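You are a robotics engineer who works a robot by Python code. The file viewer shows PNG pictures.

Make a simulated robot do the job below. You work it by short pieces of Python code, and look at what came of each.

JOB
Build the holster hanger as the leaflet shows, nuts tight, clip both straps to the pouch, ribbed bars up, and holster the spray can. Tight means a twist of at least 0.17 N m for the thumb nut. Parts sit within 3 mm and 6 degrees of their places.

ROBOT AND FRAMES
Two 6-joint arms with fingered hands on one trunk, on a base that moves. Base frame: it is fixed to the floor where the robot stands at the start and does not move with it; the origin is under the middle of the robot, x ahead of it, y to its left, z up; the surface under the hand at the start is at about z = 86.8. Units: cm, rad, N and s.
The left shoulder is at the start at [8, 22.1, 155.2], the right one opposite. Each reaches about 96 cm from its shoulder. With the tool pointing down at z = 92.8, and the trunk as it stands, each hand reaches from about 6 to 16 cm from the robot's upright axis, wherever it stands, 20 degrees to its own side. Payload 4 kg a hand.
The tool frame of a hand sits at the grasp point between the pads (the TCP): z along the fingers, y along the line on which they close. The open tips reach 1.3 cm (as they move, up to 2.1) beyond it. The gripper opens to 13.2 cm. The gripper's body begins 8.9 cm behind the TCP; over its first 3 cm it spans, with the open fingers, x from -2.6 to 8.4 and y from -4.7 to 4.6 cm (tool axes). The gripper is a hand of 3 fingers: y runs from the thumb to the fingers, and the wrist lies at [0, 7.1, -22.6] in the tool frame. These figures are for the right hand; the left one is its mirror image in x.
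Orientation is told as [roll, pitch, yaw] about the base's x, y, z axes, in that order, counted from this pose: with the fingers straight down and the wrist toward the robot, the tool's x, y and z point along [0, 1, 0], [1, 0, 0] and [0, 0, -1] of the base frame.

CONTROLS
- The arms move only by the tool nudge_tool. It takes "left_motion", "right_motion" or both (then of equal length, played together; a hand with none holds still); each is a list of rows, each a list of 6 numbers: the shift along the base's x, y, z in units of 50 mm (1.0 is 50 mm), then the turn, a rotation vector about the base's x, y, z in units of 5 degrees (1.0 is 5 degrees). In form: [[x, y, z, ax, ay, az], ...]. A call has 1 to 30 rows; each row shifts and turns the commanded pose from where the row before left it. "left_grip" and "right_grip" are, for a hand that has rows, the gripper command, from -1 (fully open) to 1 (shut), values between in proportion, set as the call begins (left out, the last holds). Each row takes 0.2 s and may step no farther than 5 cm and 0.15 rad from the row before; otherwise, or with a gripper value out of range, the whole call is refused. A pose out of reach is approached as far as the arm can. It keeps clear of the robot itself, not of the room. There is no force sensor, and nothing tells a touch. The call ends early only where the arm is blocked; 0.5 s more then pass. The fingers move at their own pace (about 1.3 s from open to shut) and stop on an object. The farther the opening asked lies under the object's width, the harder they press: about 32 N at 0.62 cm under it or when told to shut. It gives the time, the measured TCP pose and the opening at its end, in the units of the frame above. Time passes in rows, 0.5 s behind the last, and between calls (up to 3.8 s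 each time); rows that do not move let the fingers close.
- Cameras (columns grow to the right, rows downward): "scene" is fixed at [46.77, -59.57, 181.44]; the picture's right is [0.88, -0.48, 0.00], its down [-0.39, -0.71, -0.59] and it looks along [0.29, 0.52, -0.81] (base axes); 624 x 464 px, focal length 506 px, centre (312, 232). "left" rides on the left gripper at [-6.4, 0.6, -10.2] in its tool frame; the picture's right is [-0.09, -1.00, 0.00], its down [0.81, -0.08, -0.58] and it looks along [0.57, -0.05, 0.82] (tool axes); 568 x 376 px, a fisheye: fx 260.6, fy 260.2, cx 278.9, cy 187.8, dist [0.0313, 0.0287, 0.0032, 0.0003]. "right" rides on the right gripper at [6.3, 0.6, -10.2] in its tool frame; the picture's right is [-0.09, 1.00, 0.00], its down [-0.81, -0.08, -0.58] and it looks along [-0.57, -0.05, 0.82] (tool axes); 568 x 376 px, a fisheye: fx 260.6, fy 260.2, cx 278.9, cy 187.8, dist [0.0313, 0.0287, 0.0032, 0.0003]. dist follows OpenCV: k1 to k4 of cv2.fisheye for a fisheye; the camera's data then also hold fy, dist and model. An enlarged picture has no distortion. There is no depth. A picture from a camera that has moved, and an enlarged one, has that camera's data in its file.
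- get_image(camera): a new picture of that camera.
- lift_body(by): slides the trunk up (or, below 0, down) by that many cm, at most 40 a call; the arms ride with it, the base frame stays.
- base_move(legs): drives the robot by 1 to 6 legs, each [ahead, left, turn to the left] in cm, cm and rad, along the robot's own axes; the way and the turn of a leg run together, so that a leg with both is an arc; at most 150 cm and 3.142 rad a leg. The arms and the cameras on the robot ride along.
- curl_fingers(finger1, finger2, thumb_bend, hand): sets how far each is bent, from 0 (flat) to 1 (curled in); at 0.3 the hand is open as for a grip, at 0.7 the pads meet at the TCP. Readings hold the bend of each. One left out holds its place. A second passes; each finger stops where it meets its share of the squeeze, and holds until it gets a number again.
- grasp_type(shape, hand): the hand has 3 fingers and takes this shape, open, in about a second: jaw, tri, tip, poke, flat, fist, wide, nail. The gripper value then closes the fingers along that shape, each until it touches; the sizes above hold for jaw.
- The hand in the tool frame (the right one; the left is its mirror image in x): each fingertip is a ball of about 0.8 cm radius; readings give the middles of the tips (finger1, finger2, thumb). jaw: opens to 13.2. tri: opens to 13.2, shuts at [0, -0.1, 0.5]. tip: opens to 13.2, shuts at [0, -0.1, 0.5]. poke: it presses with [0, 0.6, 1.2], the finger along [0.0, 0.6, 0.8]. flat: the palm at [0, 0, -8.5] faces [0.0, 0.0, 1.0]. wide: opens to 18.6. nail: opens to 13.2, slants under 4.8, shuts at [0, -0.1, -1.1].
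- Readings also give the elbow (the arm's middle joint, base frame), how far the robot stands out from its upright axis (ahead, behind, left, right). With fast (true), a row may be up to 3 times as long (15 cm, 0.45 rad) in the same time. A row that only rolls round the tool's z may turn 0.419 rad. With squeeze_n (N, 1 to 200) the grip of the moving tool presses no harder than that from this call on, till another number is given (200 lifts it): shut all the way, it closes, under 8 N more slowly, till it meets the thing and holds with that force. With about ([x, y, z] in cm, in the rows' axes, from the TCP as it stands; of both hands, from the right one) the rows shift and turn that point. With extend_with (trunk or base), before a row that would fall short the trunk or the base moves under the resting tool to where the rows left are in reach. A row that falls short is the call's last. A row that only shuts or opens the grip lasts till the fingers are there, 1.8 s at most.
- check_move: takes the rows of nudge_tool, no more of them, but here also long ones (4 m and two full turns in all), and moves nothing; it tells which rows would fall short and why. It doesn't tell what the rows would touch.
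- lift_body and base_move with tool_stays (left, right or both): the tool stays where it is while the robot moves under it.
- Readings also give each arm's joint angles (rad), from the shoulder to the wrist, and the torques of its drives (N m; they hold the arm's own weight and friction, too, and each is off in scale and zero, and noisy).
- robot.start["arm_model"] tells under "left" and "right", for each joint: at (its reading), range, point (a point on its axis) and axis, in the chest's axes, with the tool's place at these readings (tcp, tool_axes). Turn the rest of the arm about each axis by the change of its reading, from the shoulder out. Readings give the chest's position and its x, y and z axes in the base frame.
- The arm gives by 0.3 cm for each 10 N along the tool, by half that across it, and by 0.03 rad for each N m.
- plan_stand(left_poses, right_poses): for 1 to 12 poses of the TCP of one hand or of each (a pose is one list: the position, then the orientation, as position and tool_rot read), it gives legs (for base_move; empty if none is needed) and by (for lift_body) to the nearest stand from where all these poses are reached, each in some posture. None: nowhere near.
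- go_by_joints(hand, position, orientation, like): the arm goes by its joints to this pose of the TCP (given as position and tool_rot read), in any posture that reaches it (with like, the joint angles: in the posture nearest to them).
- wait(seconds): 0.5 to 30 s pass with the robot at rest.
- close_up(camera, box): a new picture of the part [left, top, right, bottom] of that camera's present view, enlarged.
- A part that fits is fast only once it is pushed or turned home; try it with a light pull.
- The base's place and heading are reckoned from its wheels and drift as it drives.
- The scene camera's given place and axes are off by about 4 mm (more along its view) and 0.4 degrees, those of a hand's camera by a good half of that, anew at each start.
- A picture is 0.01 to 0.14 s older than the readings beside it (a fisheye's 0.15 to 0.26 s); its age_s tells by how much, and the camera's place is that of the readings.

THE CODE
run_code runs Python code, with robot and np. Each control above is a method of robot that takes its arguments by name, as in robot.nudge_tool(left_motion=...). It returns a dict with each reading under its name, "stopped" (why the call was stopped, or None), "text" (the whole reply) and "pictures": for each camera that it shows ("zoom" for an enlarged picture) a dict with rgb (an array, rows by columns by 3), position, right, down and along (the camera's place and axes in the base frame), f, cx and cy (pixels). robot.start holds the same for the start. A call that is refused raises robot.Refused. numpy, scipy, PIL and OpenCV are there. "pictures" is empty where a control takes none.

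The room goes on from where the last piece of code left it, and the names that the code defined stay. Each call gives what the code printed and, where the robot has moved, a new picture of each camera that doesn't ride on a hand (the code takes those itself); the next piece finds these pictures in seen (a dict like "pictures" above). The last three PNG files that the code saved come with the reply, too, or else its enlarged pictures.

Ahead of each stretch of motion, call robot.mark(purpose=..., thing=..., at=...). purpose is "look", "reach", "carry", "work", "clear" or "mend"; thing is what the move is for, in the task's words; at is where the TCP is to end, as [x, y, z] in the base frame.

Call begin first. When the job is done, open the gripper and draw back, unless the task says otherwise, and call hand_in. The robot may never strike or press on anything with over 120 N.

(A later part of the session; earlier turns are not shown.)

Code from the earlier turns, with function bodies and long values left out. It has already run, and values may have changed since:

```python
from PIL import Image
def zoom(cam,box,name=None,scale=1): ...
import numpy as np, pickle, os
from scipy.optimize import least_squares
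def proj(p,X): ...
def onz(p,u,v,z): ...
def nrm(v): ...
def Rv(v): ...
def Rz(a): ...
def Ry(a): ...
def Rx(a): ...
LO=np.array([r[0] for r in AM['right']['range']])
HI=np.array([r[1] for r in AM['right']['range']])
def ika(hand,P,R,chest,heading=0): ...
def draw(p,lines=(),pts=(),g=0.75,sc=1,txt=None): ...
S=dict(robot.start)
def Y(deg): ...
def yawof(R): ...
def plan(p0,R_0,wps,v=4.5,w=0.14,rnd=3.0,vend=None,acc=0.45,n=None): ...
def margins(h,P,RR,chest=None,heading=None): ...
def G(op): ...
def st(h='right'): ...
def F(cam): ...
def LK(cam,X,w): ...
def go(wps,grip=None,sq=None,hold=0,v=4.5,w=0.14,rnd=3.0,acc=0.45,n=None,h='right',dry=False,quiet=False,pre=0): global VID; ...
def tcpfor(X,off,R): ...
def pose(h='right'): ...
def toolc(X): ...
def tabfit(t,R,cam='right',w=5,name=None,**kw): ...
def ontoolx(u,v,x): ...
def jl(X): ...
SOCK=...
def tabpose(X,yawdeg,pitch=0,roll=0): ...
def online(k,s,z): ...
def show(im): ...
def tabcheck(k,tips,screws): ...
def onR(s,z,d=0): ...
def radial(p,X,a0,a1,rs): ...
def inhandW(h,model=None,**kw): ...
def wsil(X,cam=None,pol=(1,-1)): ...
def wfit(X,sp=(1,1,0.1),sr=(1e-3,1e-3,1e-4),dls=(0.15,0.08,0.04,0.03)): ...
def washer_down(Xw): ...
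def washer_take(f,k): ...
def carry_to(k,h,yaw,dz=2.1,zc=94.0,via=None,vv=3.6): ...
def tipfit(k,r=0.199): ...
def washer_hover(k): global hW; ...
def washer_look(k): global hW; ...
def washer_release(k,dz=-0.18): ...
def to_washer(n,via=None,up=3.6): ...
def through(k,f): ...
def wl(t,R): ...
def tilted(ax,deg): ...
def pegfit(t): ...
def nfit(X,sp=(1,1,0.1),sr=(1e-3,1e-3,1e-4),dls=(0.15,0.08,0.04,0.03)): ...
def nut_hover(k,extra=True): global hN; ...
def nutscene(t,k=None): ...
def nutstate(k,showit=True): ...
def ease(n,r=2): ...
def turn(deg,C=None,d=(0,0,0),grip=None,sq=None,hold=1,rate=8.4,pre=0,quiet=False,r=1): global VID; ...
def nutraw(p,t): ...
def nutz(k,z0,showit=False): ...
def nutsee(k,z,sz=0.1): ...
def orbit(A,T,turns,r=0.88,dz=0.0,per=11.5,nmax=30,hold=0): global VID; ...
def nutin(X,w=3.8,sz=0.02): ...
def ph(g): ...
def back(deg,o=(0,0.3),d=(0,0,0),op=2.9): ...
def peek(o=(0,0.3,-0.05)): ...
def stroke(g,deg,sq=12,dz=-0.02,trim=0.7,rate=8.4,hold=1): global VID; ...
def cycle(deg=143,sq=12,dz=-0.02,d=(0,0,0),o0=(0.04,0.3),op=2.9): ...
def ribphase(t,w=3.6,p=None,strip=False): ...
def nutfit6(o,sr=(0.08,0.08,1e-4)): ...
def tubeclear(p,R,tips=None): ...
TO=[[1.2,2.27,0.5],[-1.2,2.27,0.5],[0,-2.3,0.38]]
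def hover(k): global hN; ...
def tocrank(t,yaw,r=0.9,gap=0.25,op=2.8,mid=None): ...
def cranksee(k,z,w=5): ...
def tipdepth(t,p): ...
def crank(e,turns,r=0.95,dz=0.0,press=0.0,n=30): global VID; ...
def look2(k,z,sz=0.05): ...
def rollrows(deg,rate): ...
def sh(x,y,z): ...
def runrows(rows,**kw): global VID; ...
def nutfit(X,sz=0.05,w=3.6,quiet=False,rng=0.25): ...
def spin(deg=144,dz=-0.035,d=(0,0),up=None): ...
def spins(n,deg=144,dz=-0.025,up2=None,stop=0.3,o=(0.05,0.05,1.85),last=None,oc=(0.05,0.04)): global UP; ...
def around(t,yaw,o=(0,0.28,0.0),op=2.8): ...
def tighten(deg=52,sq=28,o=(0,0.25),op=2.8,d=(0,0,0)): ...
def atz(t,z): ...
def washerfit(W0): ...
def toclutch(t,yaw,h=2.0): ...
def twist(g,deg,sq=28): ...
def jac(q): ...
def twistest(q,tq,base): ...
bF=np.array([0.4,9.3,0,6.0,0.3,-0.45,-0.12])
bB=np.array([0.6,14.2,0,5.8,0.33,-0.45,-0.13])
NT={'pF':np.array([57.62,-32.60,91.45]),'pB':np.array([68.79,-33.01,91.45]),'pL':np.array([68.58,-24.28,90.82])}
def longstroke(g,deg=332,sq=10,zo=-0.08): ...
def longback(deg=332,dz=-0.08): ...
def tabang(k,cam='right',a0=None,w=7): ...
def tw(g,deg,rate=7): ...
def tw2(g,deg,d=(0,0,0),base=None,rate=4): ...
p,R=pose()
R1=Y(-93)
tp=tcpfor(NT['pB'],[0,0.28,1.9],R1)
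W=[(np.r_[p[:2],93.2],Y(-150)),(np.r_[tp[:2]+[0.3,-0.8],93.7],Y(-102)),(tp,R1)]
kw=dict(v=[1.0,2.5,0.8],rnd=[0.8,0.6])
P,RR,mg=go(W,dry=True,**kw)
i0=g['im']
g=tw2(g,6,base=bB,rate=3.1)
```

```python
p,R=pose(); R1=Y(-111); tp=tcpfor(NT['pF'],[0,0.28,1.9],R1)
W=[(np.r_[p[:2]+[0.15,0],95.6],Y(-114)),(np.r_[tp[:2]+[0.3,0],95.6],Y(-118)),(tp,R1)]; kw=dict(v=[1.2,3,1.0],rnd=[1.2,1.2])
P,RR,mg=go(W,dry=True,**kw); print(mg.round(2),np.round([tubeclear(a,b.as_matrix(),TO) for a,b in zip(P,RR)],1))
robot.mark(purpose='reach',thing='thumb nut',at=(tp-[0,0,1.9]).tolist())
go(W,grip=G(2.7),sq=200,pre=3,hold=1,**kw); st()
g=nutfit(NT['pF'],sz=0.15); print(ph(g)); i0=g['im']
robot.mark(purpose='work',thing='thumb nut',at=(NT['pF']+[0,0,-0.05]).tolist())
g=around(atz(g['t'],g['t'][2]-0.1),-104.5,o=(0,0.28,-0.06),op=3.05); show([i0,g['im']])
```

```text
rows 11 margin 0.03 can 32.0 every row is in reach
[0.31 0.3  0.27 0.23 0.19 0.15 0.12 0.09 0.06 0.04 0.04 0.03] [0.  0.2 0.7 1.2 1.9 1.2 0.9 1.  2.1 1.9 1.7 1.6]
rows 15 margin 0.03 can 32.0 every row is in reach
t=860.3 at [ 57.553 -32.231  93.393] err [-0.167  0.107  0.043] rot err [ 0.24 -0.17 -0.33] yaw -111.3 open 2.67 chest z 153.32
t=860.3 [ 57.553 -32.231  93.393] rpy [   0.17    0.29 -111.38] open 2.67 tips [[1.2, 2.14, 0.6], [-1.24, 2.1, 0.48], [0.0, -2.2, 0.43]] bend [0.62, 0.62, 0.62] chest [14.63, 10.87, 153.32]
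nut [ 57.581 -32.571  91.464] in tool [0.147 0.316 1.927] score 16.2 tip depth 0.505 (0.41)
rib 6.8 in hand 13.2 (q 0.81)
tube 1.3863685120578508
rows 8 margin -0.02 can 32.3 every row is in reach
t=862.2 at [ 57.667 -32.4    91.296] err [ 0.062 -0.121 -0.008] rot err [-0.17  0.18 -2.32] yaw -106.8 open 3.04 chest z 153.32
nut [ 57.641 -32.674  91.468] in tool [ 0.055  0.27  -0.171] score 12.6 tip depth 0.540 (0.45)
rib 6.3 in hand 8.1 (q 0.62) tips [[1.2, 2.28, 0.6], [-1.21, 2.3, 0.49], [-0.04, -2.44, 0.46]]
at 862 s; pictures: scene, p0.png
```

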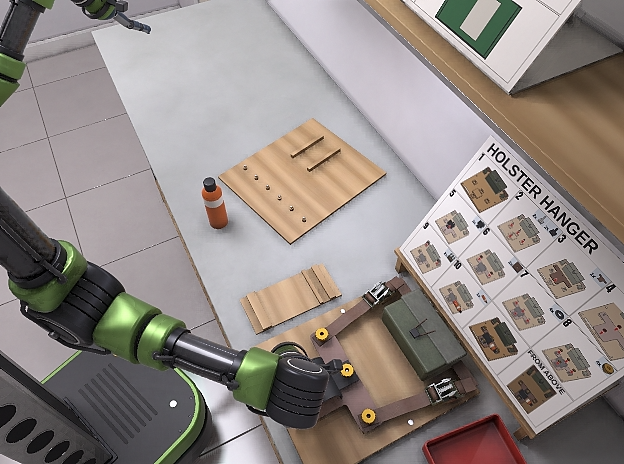

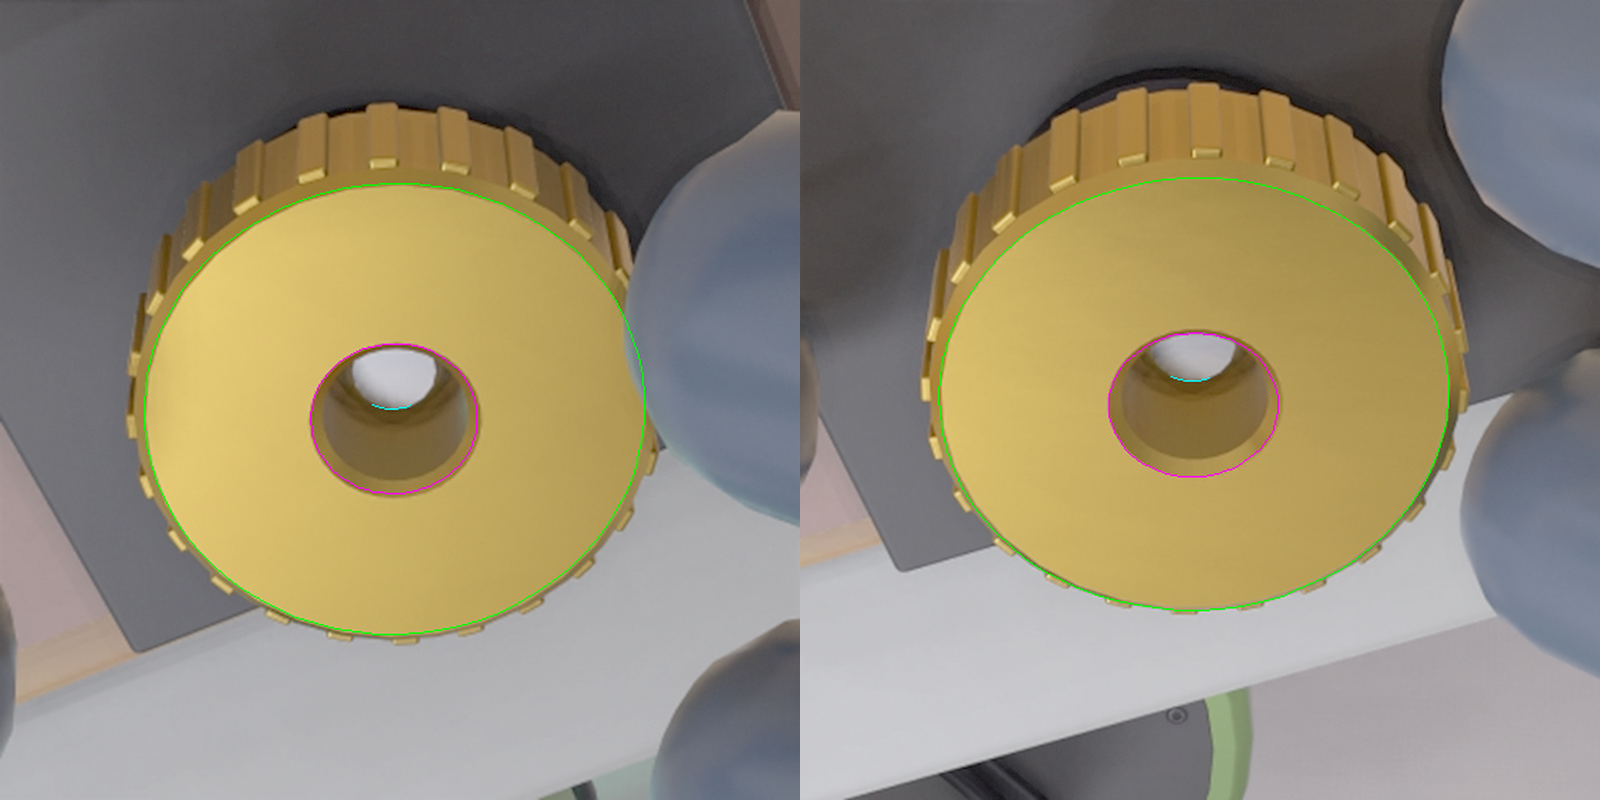

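```python
g=twist(g,14,sq=40); twistest(S['right_joint angles'],S['right_joint torques'],bF); i0=g['im']
g=tw2(g,7.5,base=bF); show([i0,g['im']])
```

```text
t=864.6 [ 57.691 -32.41   91.277] yaw -120.41 open 1.85 tq [0.86, 9.15, 0.45, 6.92, 0.61, -0.32, 0.12] J7 1.309
nut [ 57.519 -32.65   91.56 ] in tool [-0.026  0.295 -0.283] score 14.5 tip depth 0.525 (0.45)
rib 5.1 in hand 5.5 (q 0.75) tips [[1.21, 1.53, 0.44], [-1.18, 1.58, 0.46], [0.01, -1.44, 0.23]]
wind-up 0.0073 nut turned (mod 15) 1.3; hand 13.6; slip -2.7
F [0.4 0.4 2.1] T [ 0.   -0.03 -0.33] twist 0.33 +- 0.12
t=865.5 [ 57.726 -32.432  91.194] yaw -127.5 open 1.84 tq [0.51, 8.79, 0.02, 7.02, 0.54, -0.4, 0.21] q [1.246, 0.023, 0.0, 1.599, 0.684, -1.766, 1.407] chest 153.32
nut [ 57.532 -32.657  91.522] in tool [-0.017  0.298 -0.326] score 19.4 tip depth 0.530 (0.47)
rib 0.2 in hand 7.7 (q 0.76) tips [[1.21, 1.53, 0.44], [-1.18, 1.58, 0.46], [0.01, -1.44, 0.23]]
wind-up 0.0069 nut turned (mod 15) 4.9 hand 7.5
F [0.2 1.  2. ] T [-0.01 -0.   -0.35] twist 0.35 +- 0.12
at 866 s; pictures: scene, p1.png
```

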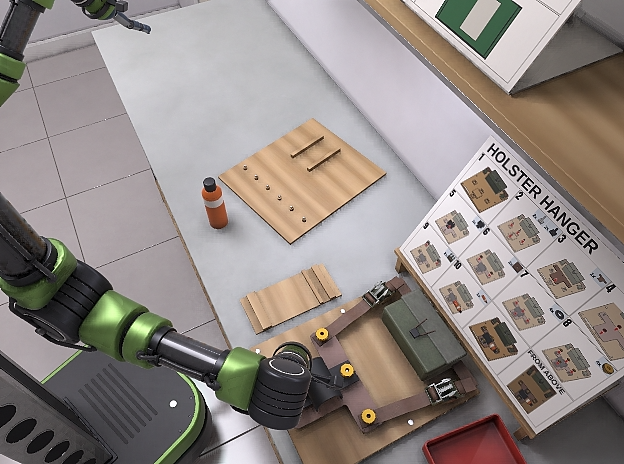

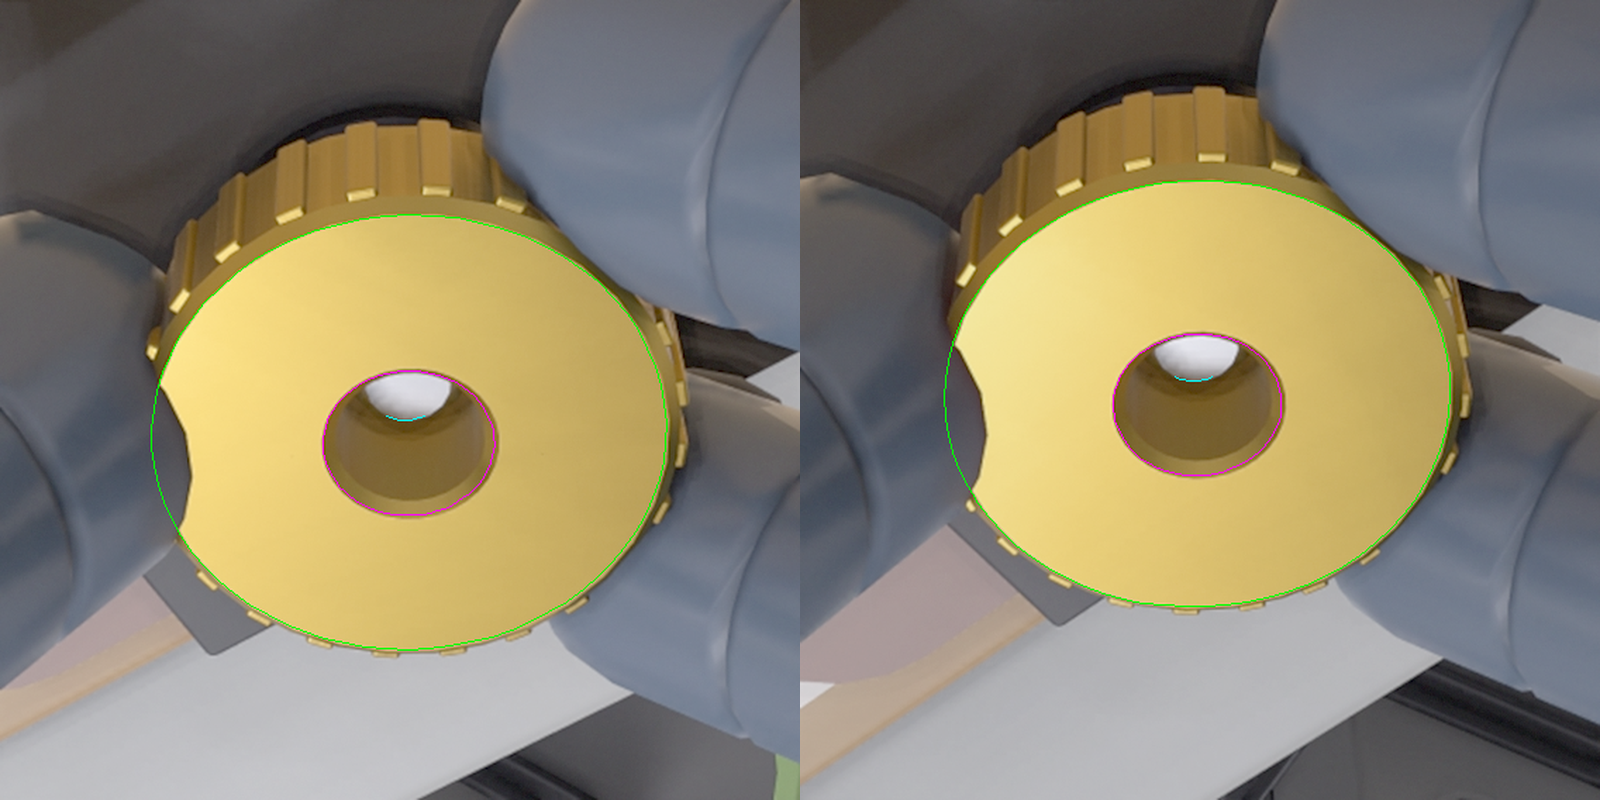

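```python
print(SOCK)
ims=[]
for k in 'LR':
    c=online(k,13.76-0.5,90.2) ; print(k,c)
    ims.append(draw(LK('scene',np.array(SOCK[k][0])+[-0.3,0,0.2],9),[],g=0.6,sc=2))
show(ims[0].resize((1400,int(1400*ims[0].height/ims[0].width)))); show(ims[1].resize((1400,int(1400*ims[1].height/ims[1].width))))
a=zoom('scene',[455,315,535,375]); b=zoom('scene',[420,280,500,340]); show([Image.fromarray(a['rgb']),Image.fromarray(b['rgb'])])
```

```text
{'L': (array([ 82.235, -22.405,  90.   ]), np.float64(0.13177235852557187)), 'R': (array([ 81.27 , -44.793,  90.   ]), np.float64(-0.21729349187329403))}
L [ 81.751 -22.509  90.2  ]
R [ 80.739 -44.664  90.2  ]
at 866 s; pictures: p2.png, p3.png, p4.png
```

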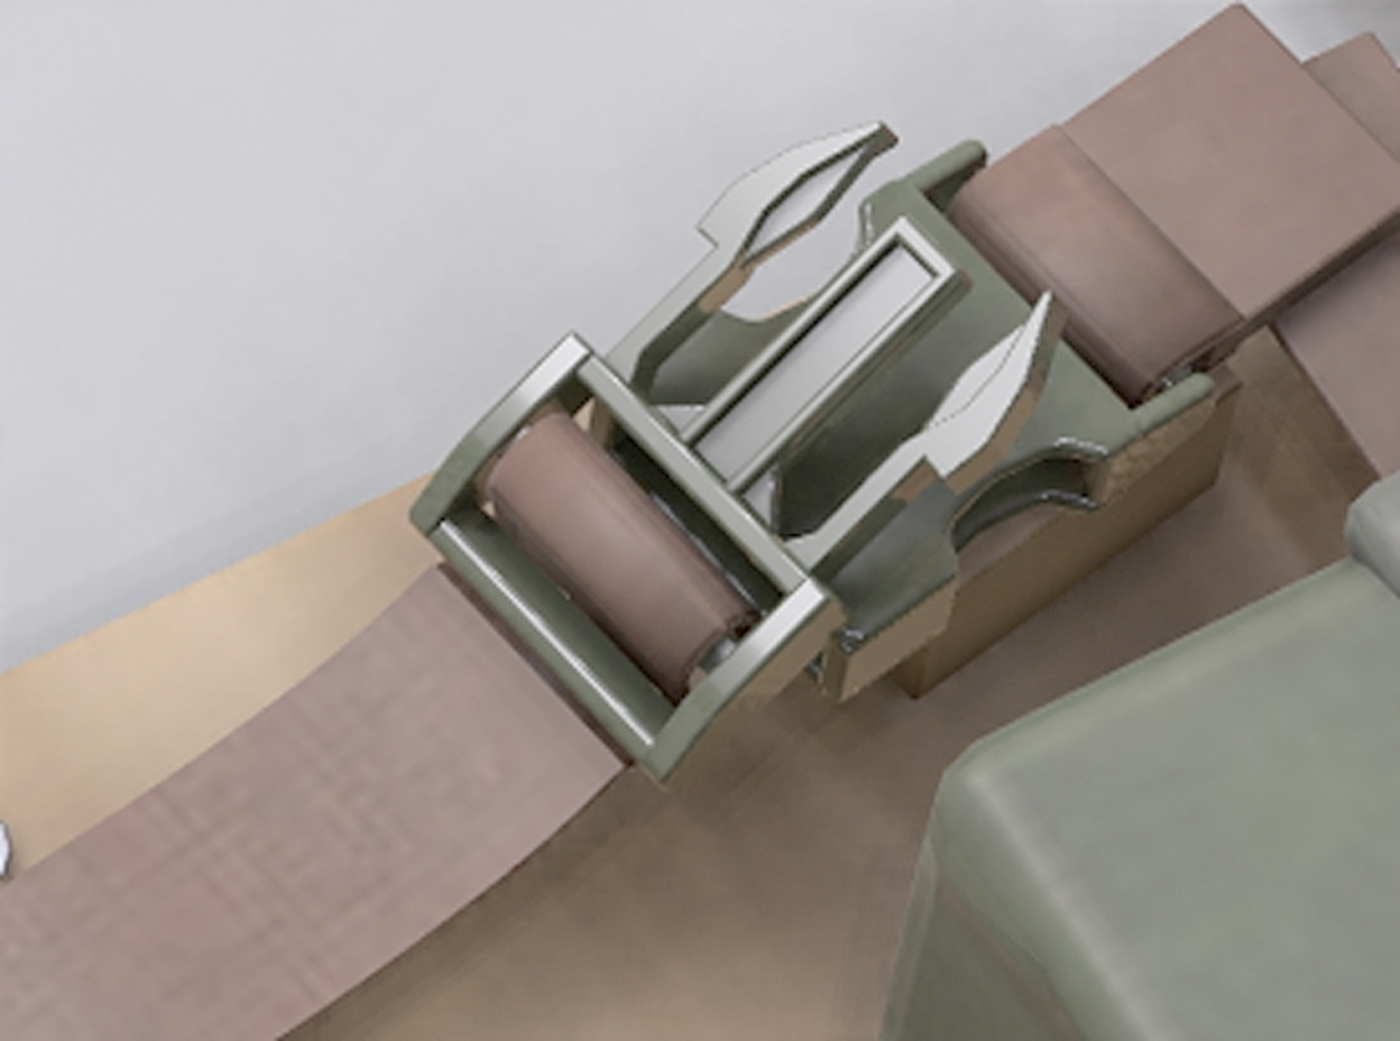

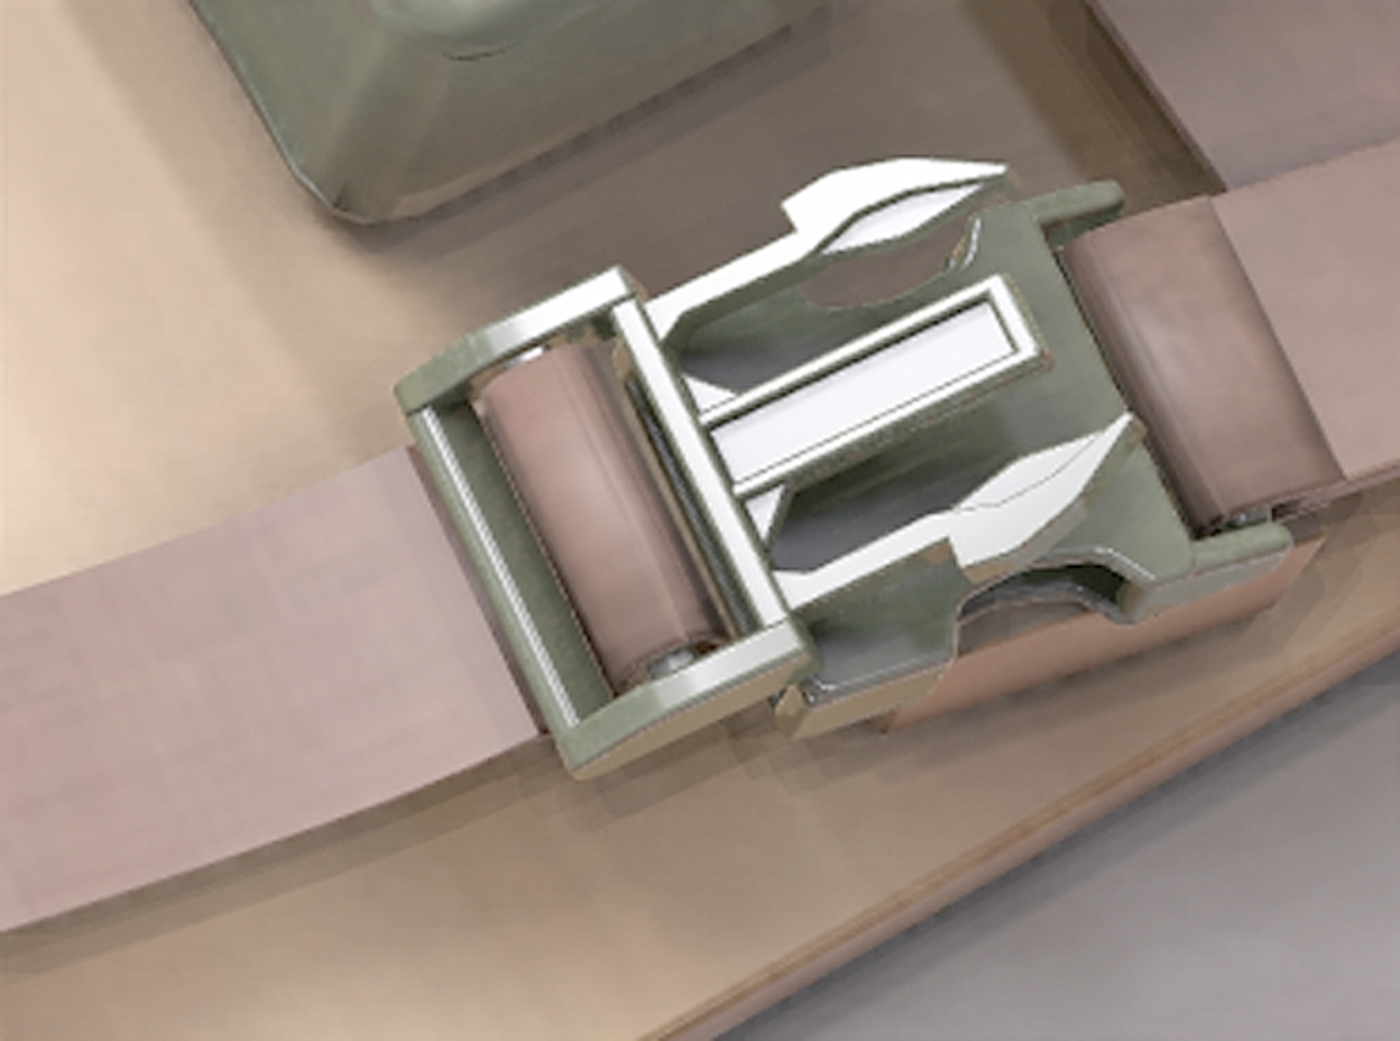

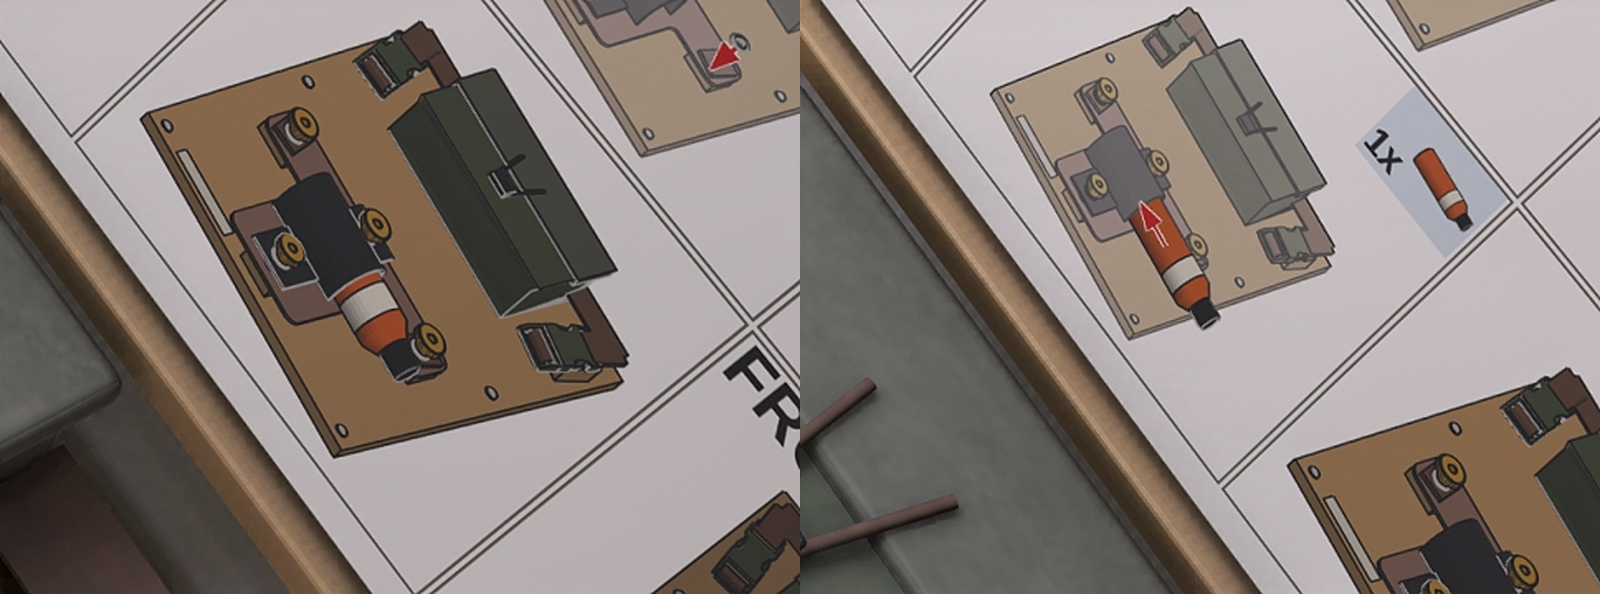

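```python
pP=LK('scene',np.array([84.5,-33.5,90]),26); im=draw(pP,[],g=0.6,sc=2.5); print(im.size,pP['rgb'].shape); show(im)
```

```text
(1560, 1160) (464, 624, 3)
at 866 s; pictures: p5.png
```

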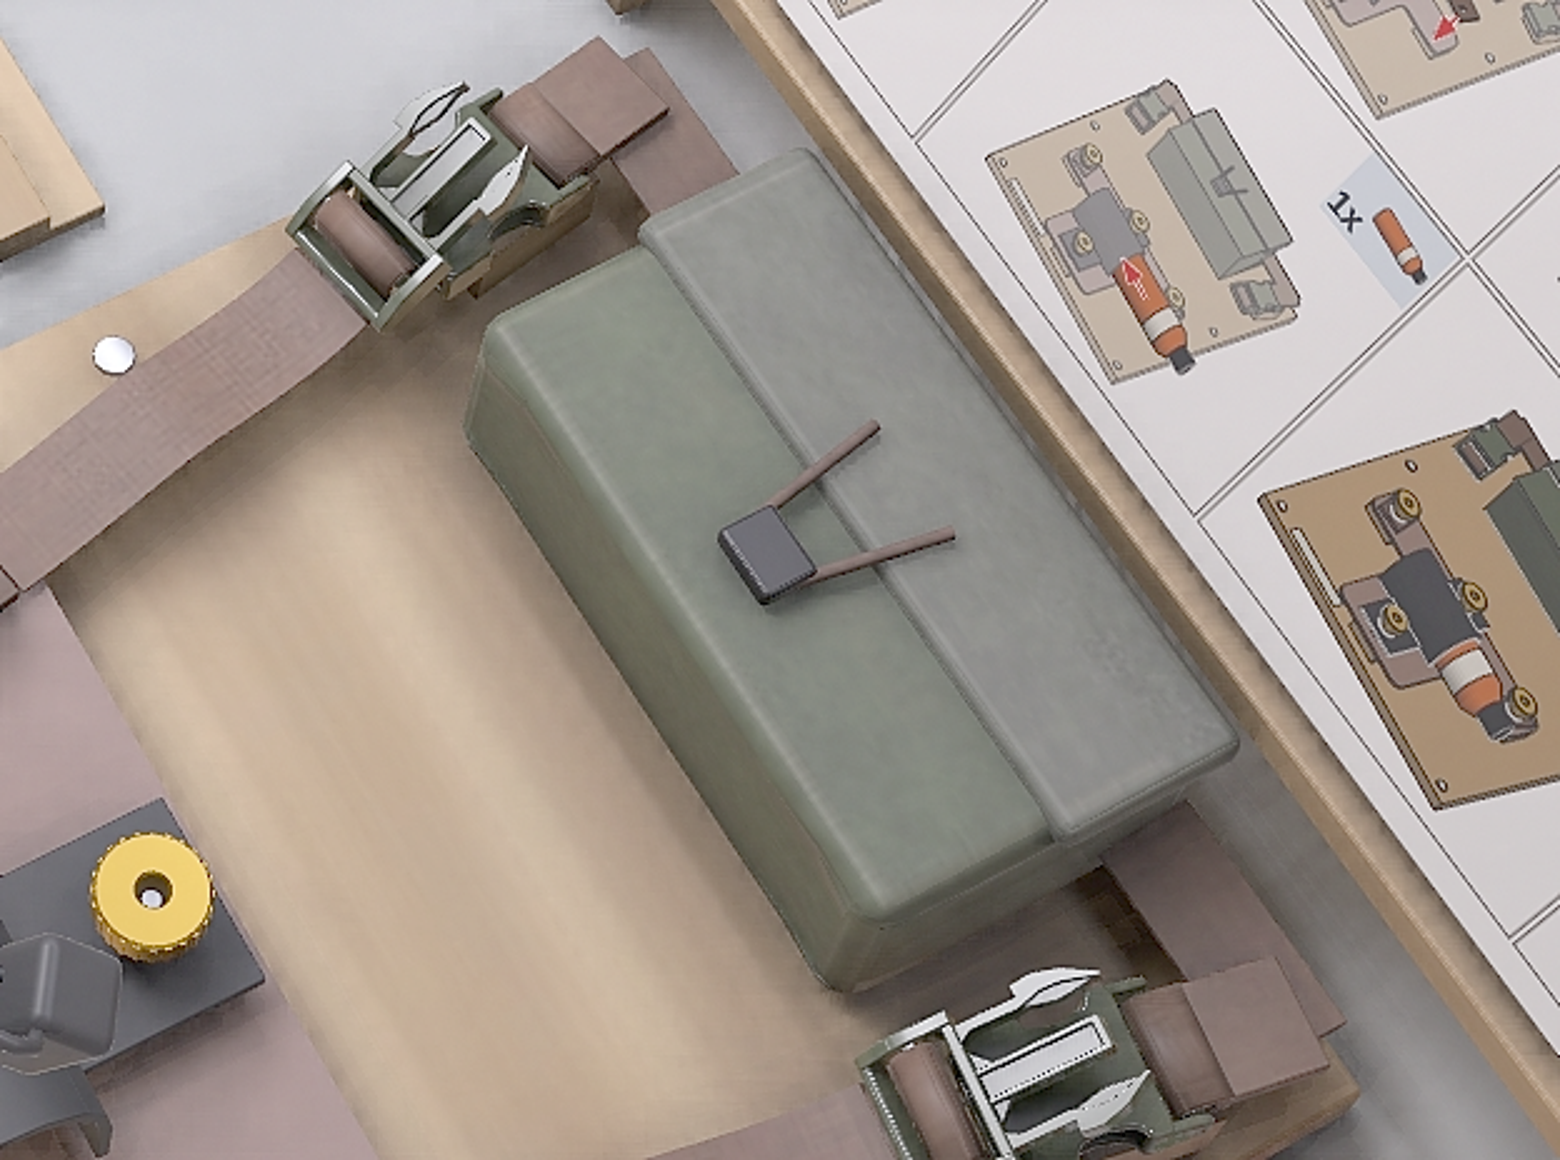

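```python
def sockc(k,X):
    c,a=SOCK[k]; return (np.array(X)-c)@Rz(a)
pts={'bot near L':((468,440),87.6),'bot near R':((822,985),87.6),'bot side R':((860,990),87.4),'bot side R2':((1090,880),87.4),'top near L':((486,330),92.0),'top side L':((510,310),92.2),'top side L2':((640,245),92.2),'top near R':((850,915),92.0),'top side R':((885,925),92.0),'top side R2':((1050,840),92.0)}
for n,((u,v),z) in pts.items():
    X=onz(pP,u/2.5,v/2.5,z); print(n,X.round(2),'L',sockc('L',X).round(2),'R',sockc('R',X).round(2))
for z in(91,91.5,92,92.5): print(z,onz(pP,486/2.5,330/2.5,z).round(2),onz(pP,850/2.5,915/2.5,z).round(2))
```

```text
bot near L [ 81.43 -26.59  87.6 ] L [-1.35 -4.04 -2.4 ] R [-3.77 17.81 -2.4 ]
bot near R [ 80.8  -40.62  87.6 ] L [ -3.81 -17.87  -2.4 ] R [-1.36  3.97 -2.4 ]
bot side R [ 81.5  -41.06  87.4 ] L [ -3.18 -18.4   -2.6 ] R [-0.58  3.69 -2.6 ]
bot side R2 [ 87.2  -41.56  87.4 ] L [  2.41 -19.64  -2.6 ] R [ 5.09  4.43 -2.6 ]
top near L [ 81.62 -26.15  92.  ] L [-1.11 -3.63  2.  ] R [-3.68 18.28  2.  ]
top side L [ 82.27 -26.08  92.2 ] L [-0.45 -3.64  2.2 ] R [-3.06 18.49  2.2 ]
top side L2 [ 85.67 -26.17  92.2 ] L [ 2.91 -4.18  2.2 ] R [ 0.28 19.13  2.2 ]
top near R [ 80.55 -40.63  92.  ] L [ -4.07 -17.85   2.  ] R [-1.6   3.91  2.  ]
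top side R [ 81.03 -41.15  92.  ] L [ -3.66 -18.42   2.  ] R [-1.02  3.51  2.  ]
top side R2 [ 85.03 -41.38  92.  ] L [  0.28 -19.18   2.  ] R [2.94 4.14 2.  ]
91 [ 82.01 -25.77  91.  ] [ 80.93 -40.42  91.  ]
91.5 [ 81.81 -25.96  91.5 ] [ 80.74 -40.53  91.5 ]
92 [ 81.62 -26.15  92.  ] [ 80.55 -40.63  92.  ]
92.5 [ 81.42 -26.33  92.5 ] [ 80.35 -40.74  92.5 ]
at 866 s; pictures: none, as the robot has not moved
```

```python
BK=dict(shL=[0,1.61,0.42],shR=[0,-1.61,0.42],reL=[-2.1,1.61,0.0],reR=[-2.1,-1.61,0.0],tpL=[3.1,1.05,0.3],tpR=[3.1,-1.05,0.3],baL=[1.35,1.55,0.3],baR=[1.35,-1.55,0.3])
obs={'L':dict(shL=(575,335),shR=(830,595),reL=(410,515),reR=(660,772),tpL=(882,122),tpR=(1047,292),baL=(698,228),baR=(945,478)),
     'R':dict(shL=(618,268),shR=(808,648),reL=(393,388),reR=(572,768),tpL=(1006,168),tpR=(1130,413),baL=(782,206),baR=(958,568))}
BP={}
for k in 'LR':
    pic=LK('scene',np.array(SOCK[k][0])+[-0.3,0,0.2],9); s_=624/1400; c,a=SOCK[k]
    def T(x): return c+Rz(a)@x[:3], Rz(a+x[5])@Ry(-x[4])@Rx(x[3])
    def f(x):
        t,R=T(x); r=np.concatenate([(proj(pic,t+R@np.array(BK[n]))[0]-np.array(uv)*s_)/2 for n,uv in obs[k].items()])
        low=x[2]-0.47*np.cos(x[4])
        return np.r_[r,(low-0.0)/0.08,x[3]/0.05]
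    s=least_squares(f,[0,0,0.47,0,0.3,0]); BP[k]=T(s.x); print(k,'shoulder in socket axes',s.x[:3].round(2),'roll,tilt,yaw',np.degrees(s.x[3:]).round(1),'res px',(s.fun[:-2]*2).round(1))
```

```text
L shoulder in socket axes [-0.    0.24  0.43] roll,tilt,yaw [-1.1 24.5  1.1] res px [-0.2 -2.  -0.3 -1.3  0.5 -0.6  1.2  2.2 -0.2  1.2  1.4  0.2 -1.1  0.1 -1.2  0.1]
R shoulder in socket axes [-0.03  0.24  0.44] roll,tilt,yaw [-0.5 22.5  1.7] res px [ 0.7 -0.4 -1.  -1.   0.4  0.1  1.1 -0.6 -0.6  0.7  0.5  1.  -2.1 -0.3  0.8  0.4]
at 866 s; pictures: 2895_zoom.png, 2896_zoom.png
```

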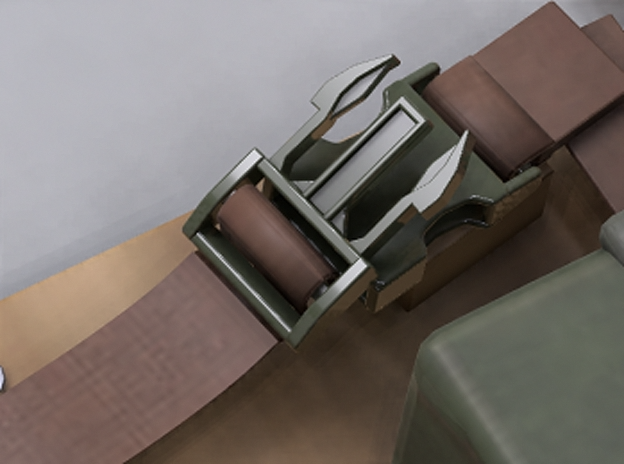

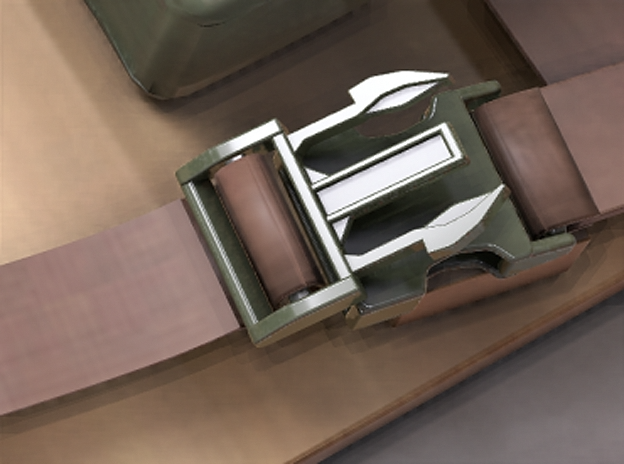

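```python
def pouchdist(X):
    a=np.radians(-2.45); q=(np.array(X)-[85.3,-33.8,89.75])@Rz(a); d=np.abs(q)-(np.array([4.2,7.6,2.55])-0.55)
    return np.linalg.norm(np.maximum(d,0))+min(d.max(),0)-0.55
for n,((u,v),z) in pts.items(): print(n,'%.2f'%pouchdist(onz(pP,u/2.5,v/2.5,z)),end='; ')
print()
def digits(p,R,tips):
    out=[]
    for t_,r_,sg in zip(tips,(0.84,0.84,0.93),(1,1,-1)):
        t_=np.array(t_,float); D=t_+[0,sg*1.5,-1.75]; Pp=D+[0,sg*0.9,-2.9]
        out.append([(p+R@(t_+(D-t_)*s),r_+0.1*s) for s in np.linspace(0,1,6)]+[(p+R@(D+(Pp-D)*s),r_+0.12) for s in np.linspace(0.2,1,5)])
    return out
def clearances(p,R,tips):
    dg=digits(p,R,tips); cam=p+R@[8.4,0.6,-9.0]
    return 'pouch %s board %.2f cam z %.1f'%([round(min(pouchdist(c)-r for c,r in d),2) for d in dg],min(c[2]-r-87.33 for d in dg for c,r in d),cam[2])
def pinch(k,phi,xb=-1.35,zb=-0.1,yy=2.27):
    fx=1.2 if k=='L' else -1.2; th=np.array([0,-yy,0.4]); fi=np.array([fx,yy,0.5]); l=nrm(fi-th); z=np.array([0,0,1.0]); z=nrm(z-l*(z@l))
    A=np.c_[l,z,np.cross(l,z)]; ph_=np.radians(phi); lb=np.array([0,1.0,0]); zb_=np.array([np.sin(ph_),0,-np.cos(ph_)]); B=np.c_[lb,zb_,np.cross(lb,zb_)]
    R=B@A.T; mid=(th+fi)/2+l*0.03; return np.array([xb,0,zb])-R@mid,R
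def handat(k,t,Rb,G_): return t+Rb@G_[0],Rb@G_[1]
def sockpose(k,s,dz=0,dy=0,tilt=0):
    c,a=SOCK[k]; return c+Rz(a)@[s,dy,-0.475+dz],Rz(a)@Ry(-np.radians(tilt))
ch=np.array([14.65,10.95,153.3])
for k in 'LR':
  for phi,xb in((12,-1.35),(16,-1.45)):
    G_=pinch(k,phi,xb); cl=[[1.2,2.27,0.5],[-1.2,3.6,0.5],[0,-2.27,0.4]] if k=='L' else [[1.2,3.3,0.5],[-1.2,2.27,0.5],[0,-2.27,0.4]]; op=np.array(cl)+[[0,0.4,0],[0,0.4,0],[0,-0.4,0]]
    for nm,(t,Rb),tp_ in(('grasp open',BP[k],op),('back',sockpose(k,-3.5),cl),('home',sockpose(k,0),cl),('home open',sockpose(k,0),op)):
        p,R=handat(k,t,Rb,G_); o_=ika('right',p,R,ch,0.344); print(k,phi,nm,p.round(1),'yaw %.0f'%yawof(R),clearances(p,R,tp_),'margin %.2f'%o_[0][1] if o_ else 'no reach',o_[0][0].round(2) if o_ else '')
```

```text
bot near L -0.01; bot near R 0.02; bot side R -0.04; bot side R2 0.17; top near L 0.07; top side L 0.15; top side L2 0.19; top near R 0.30; top side R 0.06; top side R2 0.04; 
L 12 grasp open [ 81.3 -22.5  90.5] yaw 87 pouch [np.float64(5.66), np.float64(6.58), np.float64(-0.17)] board 1.50 cam z 93.0 margin 1.08 [ 0.6   0.08  0.    1.41 -0.58 -0.93 -1.28]
L 12 back [ 77.9 -23.2  90. ] yaw 83 pouch [np.float64(6.2), np.float64(5.86), np.float64(2.9)] board 1.17 cam z 97.2 margin 0.68 [ 0.56  0.23  0.    1.31 -0.62 -1.33 -1.5 ]
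L 12 home [ 81.4 -22.7  90. ] yaw 83 pouch [np.float64(5.07), np.float64(5.98), np.float64(-0.32)] board 1.17 cam z 97.2 margin 0.69 [ 0.54  0.33  0.    1.16 -0.63 -1.31 -1.46]
L 12 home open [ 81.4 -22.7  90. ] yaw 83 pouch [np.float64(5.45), np.float64(6.37), np.float64(-0.38)] board 1.14 cam z 97.2 margin 0.69 [ 0.54  0.33  0.    1.16 -0.63 -1.31 -1.46]
L 16 grasp open [ 81.1 -22.5  90.5] yaw 88 pouch [np.float64(5.67), np.float64(6.54), np.float64(-0.08)] board 1.45 cam z 92.1 margin 1.15 [ 0.61  0.05  0.    1.42 -0.58 -0.85 -1.24]
L 16 back [ 77.8 -23.2  90. ] yaw 84 pouch [np.float64(6.26), np.float64(5.89), np.float64(2.99)] board 1.16 cam z 96.5 margin 0.73 [ 0.57  0.18  0.    1.36 -0.61 -1.28 -1.48]
L 16 home [ 81.3 -22.7  90. ] yaw 84 pouch [np.float64(5.08), np.float64(5.95), np.float64(-0.15)] board 1.16 cam z 96.5 margin 0.74 [ 0.55  0.28  0.    1.23 -0.62 -1.26 -1.44]
L 16 home open [ 81.3 -22.7  90. ] yaw 84 pouch [np.float64(5.46), np.float64(6.35), np.float64(-0.23)] board 1.13 cam z 96.5 margin 0.74 [ 0.55  0.28  0.    1.23 -0.62 -1.26 -1.44]
R 12 grasp open [ 79.4 -44.4  89.9] yaw 92 pouch [np.float64(1.46), np.float64(-0.2), np.float64(5.11)] board 0.13 cam z 92.6 margin 0.88 [ 0.99  0.28  0.    1.08 -0.68 -0.49 -1.61]
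R 12 back [ 75.8 -43.8  89.7] yaw 92 pouch [np.float64(5.32), np.float64(3.0), np.float64(6.1)] board 0.73 cam z 96.8 margin 0.92 [ 0.95  0.38  0.    1.06 -0.59 -0.9  -1.9 ]
R 12 home [ 79.3 -44.5  89.7] yaw 92 pouch [np.float64(1.96), np.float64(-0.19), np.float64(4.95)] board 0.73 cam z 96.8 margin 0.83 [ 0.92  0.5   0.    0.86 -0.64 -0.86 -1.82]
R 12 home open [ 79.3 -44.5  89.7] yaw 92 pouch [np.float64(1.92), np.float64(-0.26), np.float64(5.33)] board 0.71 cam z 96.8 margin 0.83 [ 0.92  0.5   0.    0.86 -0.64 -0.86 -1.82]
R 16 grasp open [ 79.3 -44.4  89.8] yaw 92 pouch [np.float64(1.45), np.float64(-0.12), np.float64(5.12)] board -0.06 cam z 91.7 margin 0.87 [ 1.    0.26  0.    1.08 -0.73 -0.41 -1.51]
R 16 back [ 75.7 -43.8  89.7] yaw 92 pouch [np.float64(5.37), np.float64(3.09), np.float64(6.15)] board 0.55 cam z 96.0 margin 0.91 [ 0.96  0.33  0.    1.11 -0.58 -0.85 -1.87]
R 16 home [ 79.1 -44.5  89.7] yaw 92 pouch [np.float64(2.01), np.float64(-0.02), np.float64(4.96)] board 0.55 cam z 96.0 margin 0.90 [ 0.93  0.45  0.    0.93 -0.63 -0.81 -1.8 ]
R 16 home open [ 79.1 -44.5  89.7] yaw 92 pouch [np.float64(1.97), np.float64(-0.1), np.float64(5.33)] board 0.53 cam z 96.0 margin 0.90 [ 0.93  0.45  0.    0.93 -0.63 -0.81 -1.8 ]
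at 866 s; pictures: none, as the robot has not moved
```

```python
GL=pinch('L',14,-1.5,-0.12); pg,Rg=handat('L',*BP['L'],GL); ph_=pg-Rg[:,2]*2.8; print(pg,ph_)
def lean(yaw,pitch,az=7.5): return Rv(np.radians(-pitch)*(Rz(np.radians(az))@[0,1,0]))@Y(yaw)
print(lean(0,30)[:,2])
p,R=pose(); p1=np.r_[p[:2]+[-0.1,0],95.6]
W=[(np.r_[65,-27,98.5],lean(-85,14)),(np.r_[72,-23,98],lean(0,28)),(ph_+[-1.0,0,1.8],Rv([0,0,-0.35])@Rg),(ph_,Rg)]
P,RR=plan(p1,Y(-122),W,4.5,0.14,[4,4,1.5]); mg=margins('right',P,RR); print(len(P),mg.round(2))
T39=[[1.2,2.75,0.5],[-1.2,2.75,0.5],[0,-2.75,0.4]]
print(np.round([tubeclear(a,b.as_matrix(),T39) for a,b in zip(P,RR)],1)); print([clearances(a,b.as_matrix(),T39).replace('np.float64','') for a,b in zip(P,RR)][-12:])
```

```text
[ 81.102 -22.518  90.408] [ 79.379 -22.785  92.599]
[ 0.496  0.065 -0.866]
30 [ 0.09  0.08  0.05  0.01 -0.02 -0.05 -0.08 -0.11 -0.14 -0.16 -0.17 -0.17 -0.17 -0.15 -0.13 -0.1  -0.06 -0.01  0.05  0.12  0.2   0.28  0.37  0.47  0.57  0.68
  0.8   0.93  1.01  1.02]
[ 2.5  2.4  2.3  2.4  2.7  2.8  3.1  3.6  4.1  4.7  5.3  6.1  6.3  6.3  6.4  6.4  6.1  5.8  5.8  5.8  5.9  6.2  6.7  7.3  8.1  8.9  9.7 10.5 11.1 11.4]
['pouch [(9.09), (8.05), (10.91)] board 7.40 cam z 105.2', 'pouch [(8.73), (7.55), (10.01)] board 7.12 cam z 104.1', 'pouch [(8.36), (7.1), (9.07)] board 6.83 cam z 102.9', 'pouch [(7.97), (6.67), (8.1)] board 6.54 cam z 101.7', 'pouch [(7.56), (6.29), (7.1)] board 6.24 cam z 100.5', 'pouch [(7.18), (5.97), (6.09)] board 5.97 cam z 99.3', 'pouch [(6.81), (5.73), (5.08)] board 5.73 cam z 98.2', 'pouch [(6.49), (5.55), (4.14)] board 5.50 cam z 97.1', 'pouch [(6.24), (5.43), (3.16)] board 5.09 cam z 96.2', 'pouch [(6.12), (5.35), (2.17)] board 4.41 cam z 95.5', 'pouch [(6.05), (5.33), (1.5)] board 3.85 cam z 94.9', 'pouch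 [(6.02), (5.33), (1.23)] board 3.59 cam z 94.7']
at 866 s; pictures: none, as the robot has not moved
```

```python
import inspect
st()
```

```text
t=865.5 [ 57.726 -32.432  91.194] rpy [   0.06   -0.34 -127.48] open 1.84 tips [[1.21, 1.53, 0.44], [-1.18, 1.58, 0.46], [0.01, -1.44, 0.23]] bend [0.66, 0.65, 0.65] chest [14.64, 10.84, 153.32]
at 866 s; pictures: none, as the robot has not moved
```

```python
print(LO,HI); print(BK); print(BP); print(GL, pg, Rg, ph_)
p=F('scene'); show(draw(p,sc=1.5))
z1=LK('scene',[80,-22.6,90],12); z2=LK('scene',[79,-44.5,90],12)
show([draw(z1),draw(z2)])
```

```text
[-1.867 -1.152  0.     0.035 -2.862 -2.007 -3.002] [1.867 2.164 0.    2.566 2.862 2.007 3.002]
{'shL': [0, 1.61, 0.42], 'shR': [0, -1.61, 0.42], 'reL': [-2.1, 1.61, 0.0], 'reR': [-2.1, -1.61, 0.0], 'tpL': [3.1, 1.05, 0.3], 'tpR': [3.1, -1.05, 0.3], 'baL': [1.35, 1.55, 0.3], 'baR': [1.35, -1.55, 0.3]}
{'L': (array([ 82.202, -22.165,  90.426]), array([[ 0.9  , -0.142, -0.413],
       [ 0.136,  0.99 , -0.043],
       [ 0.415, -0.018,  0.91 ]])), 'R': (array([ 81.294, -44.554,  90.44 ]), array([[ 0.908,  0.189, -0.375],
       [-0.172,  0.982,  0.08 ],
       [ 0.383, -0.008,  0.924]]))}
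(array([-1.045, -0.193,  0.454]), array([[-0.939,  0.243,  0.242],
       [ 0.255,  0.967,  0.021],
       [-0.229,  0.082, -0.97 ]])) [ 81.102 -22.518  90.408] [[-0.787  0.048  0.615]
 [ 0.135  0.986  0.095]
 [-0.602  0.158 -0.783]] [ 79.379 -22.785  92.599]
at 866 s; pictures: p6.png, p7.png
```

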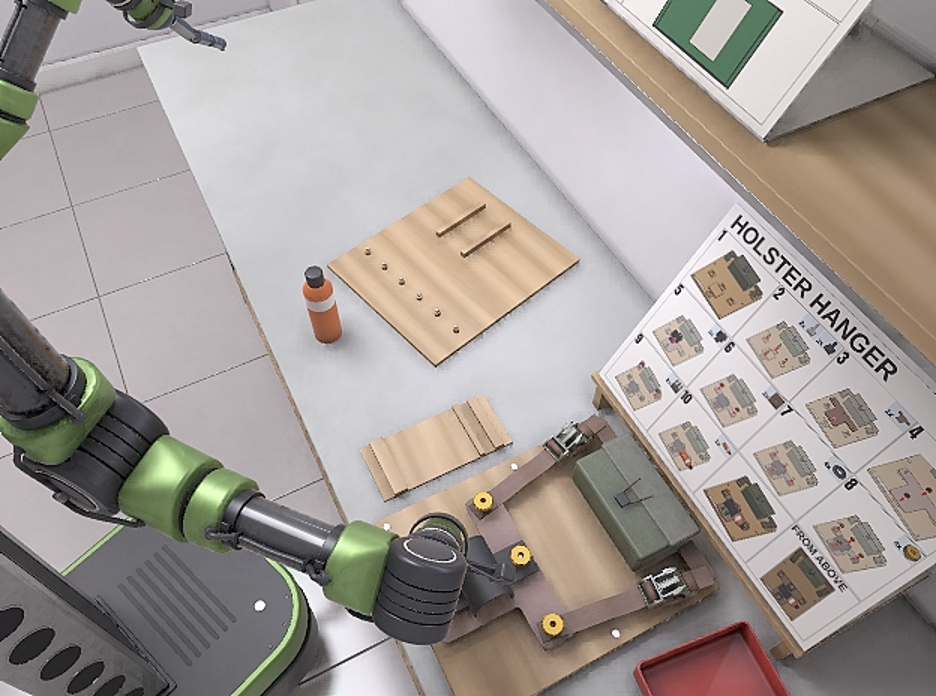

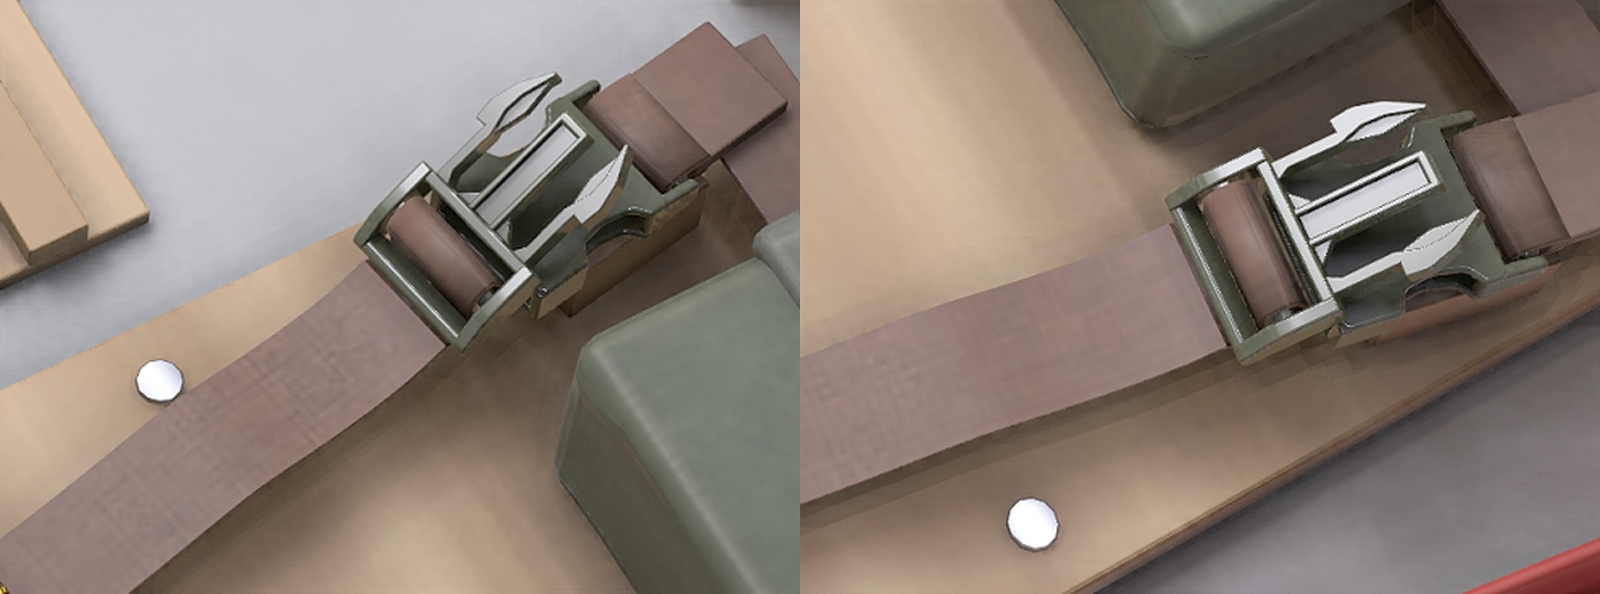

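```python
a=zoom('scene',[400,230,462,276]); b=zoom('scene',[430,272,492,318]); c=zoom('scene',[458,312,530,366]); d=zoom('scene',[497,360,569,414])
show([draw(x) for x in (a,b,c,d)])
ch=np.array(S['chest position'],float)
def trypath(W,p0,R0,**kw):
    P,RR=plan(p0,R0,W,**kw); mg=margins('right',P,RR)
    return P,RR,mg
p0=np.array([57.6,-32.4,95.6]); R0=Y(-122)
import itertools
res=[]
for z1,z2 in ((96.5,96.0),(97,96)):
  for y1 in (-125,-115,-105,-95):
    for l1 in (0,10,20):
      for l2 in (20,28,34):
        for x2 in (74,77):
            W=[((67,-28,z1),lean(y1,l1)),((x2,-23.5,z2),lean(-20,l2)),(ph_+[-1,0,1.8],Rv([0,0,-0.35])@Rg),(ph_,Rg)]
            P,RR,mg=trypath(W,p0,R0)
            res.append((mg.min(),len(P)-1,z1,z2,y1,l1,l2,x2))
res.sort(reverse=True)
for r_ in res[:15]: print(r_)
```

```text
(np.float64(-0.05), 52, 96.5, 96.0, -125, 10, 28, 77)
(np.float64(-0.05), 52, 96.5, 96.0, -125, 10, 28, 74)
(np.float64(-0.06), 52, 97, 96, -125, 10, 34, 77)
(np.float64(-0.06), 52, 97, 96, -125, 10, 34, 74)
(np.float64(-0.06), 52, 97, 96, -125, 10, 28, 77)
(np.float64(-0.06), 52, 97, 96, -125, 10, 28, 74)
(np.float64(-0.06), 52, 97, 96, -125, 10, 20, 74)
(np.float64(-0.06), 52, 96.5, 96.0, -125, 10, 34, 77)
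(np.float64(-0.06), 52, 96.5, 96.0, -125, 10, 34, 74)
(np.float64(-0.06), 52, 96.5, 96.0, -125, 10, 20, 74)
(np.float64(-0.08), 52, 97, 96, -125, 10, 20, 77)
(np.float64(-0.08), 52, 96.5, 96.0, -125, 10, 20, 77)
(np.float64(-0.08), 45, 97, 96, -95, 20, 34, 74)
(np.float64(-0.08), 45, 97, 96, -95, 20, 28, 74)
(np.float64(-0.08), 45, 97, 96, -95, 20, 20, 74)
at 866 s; pictures: p8.png
```

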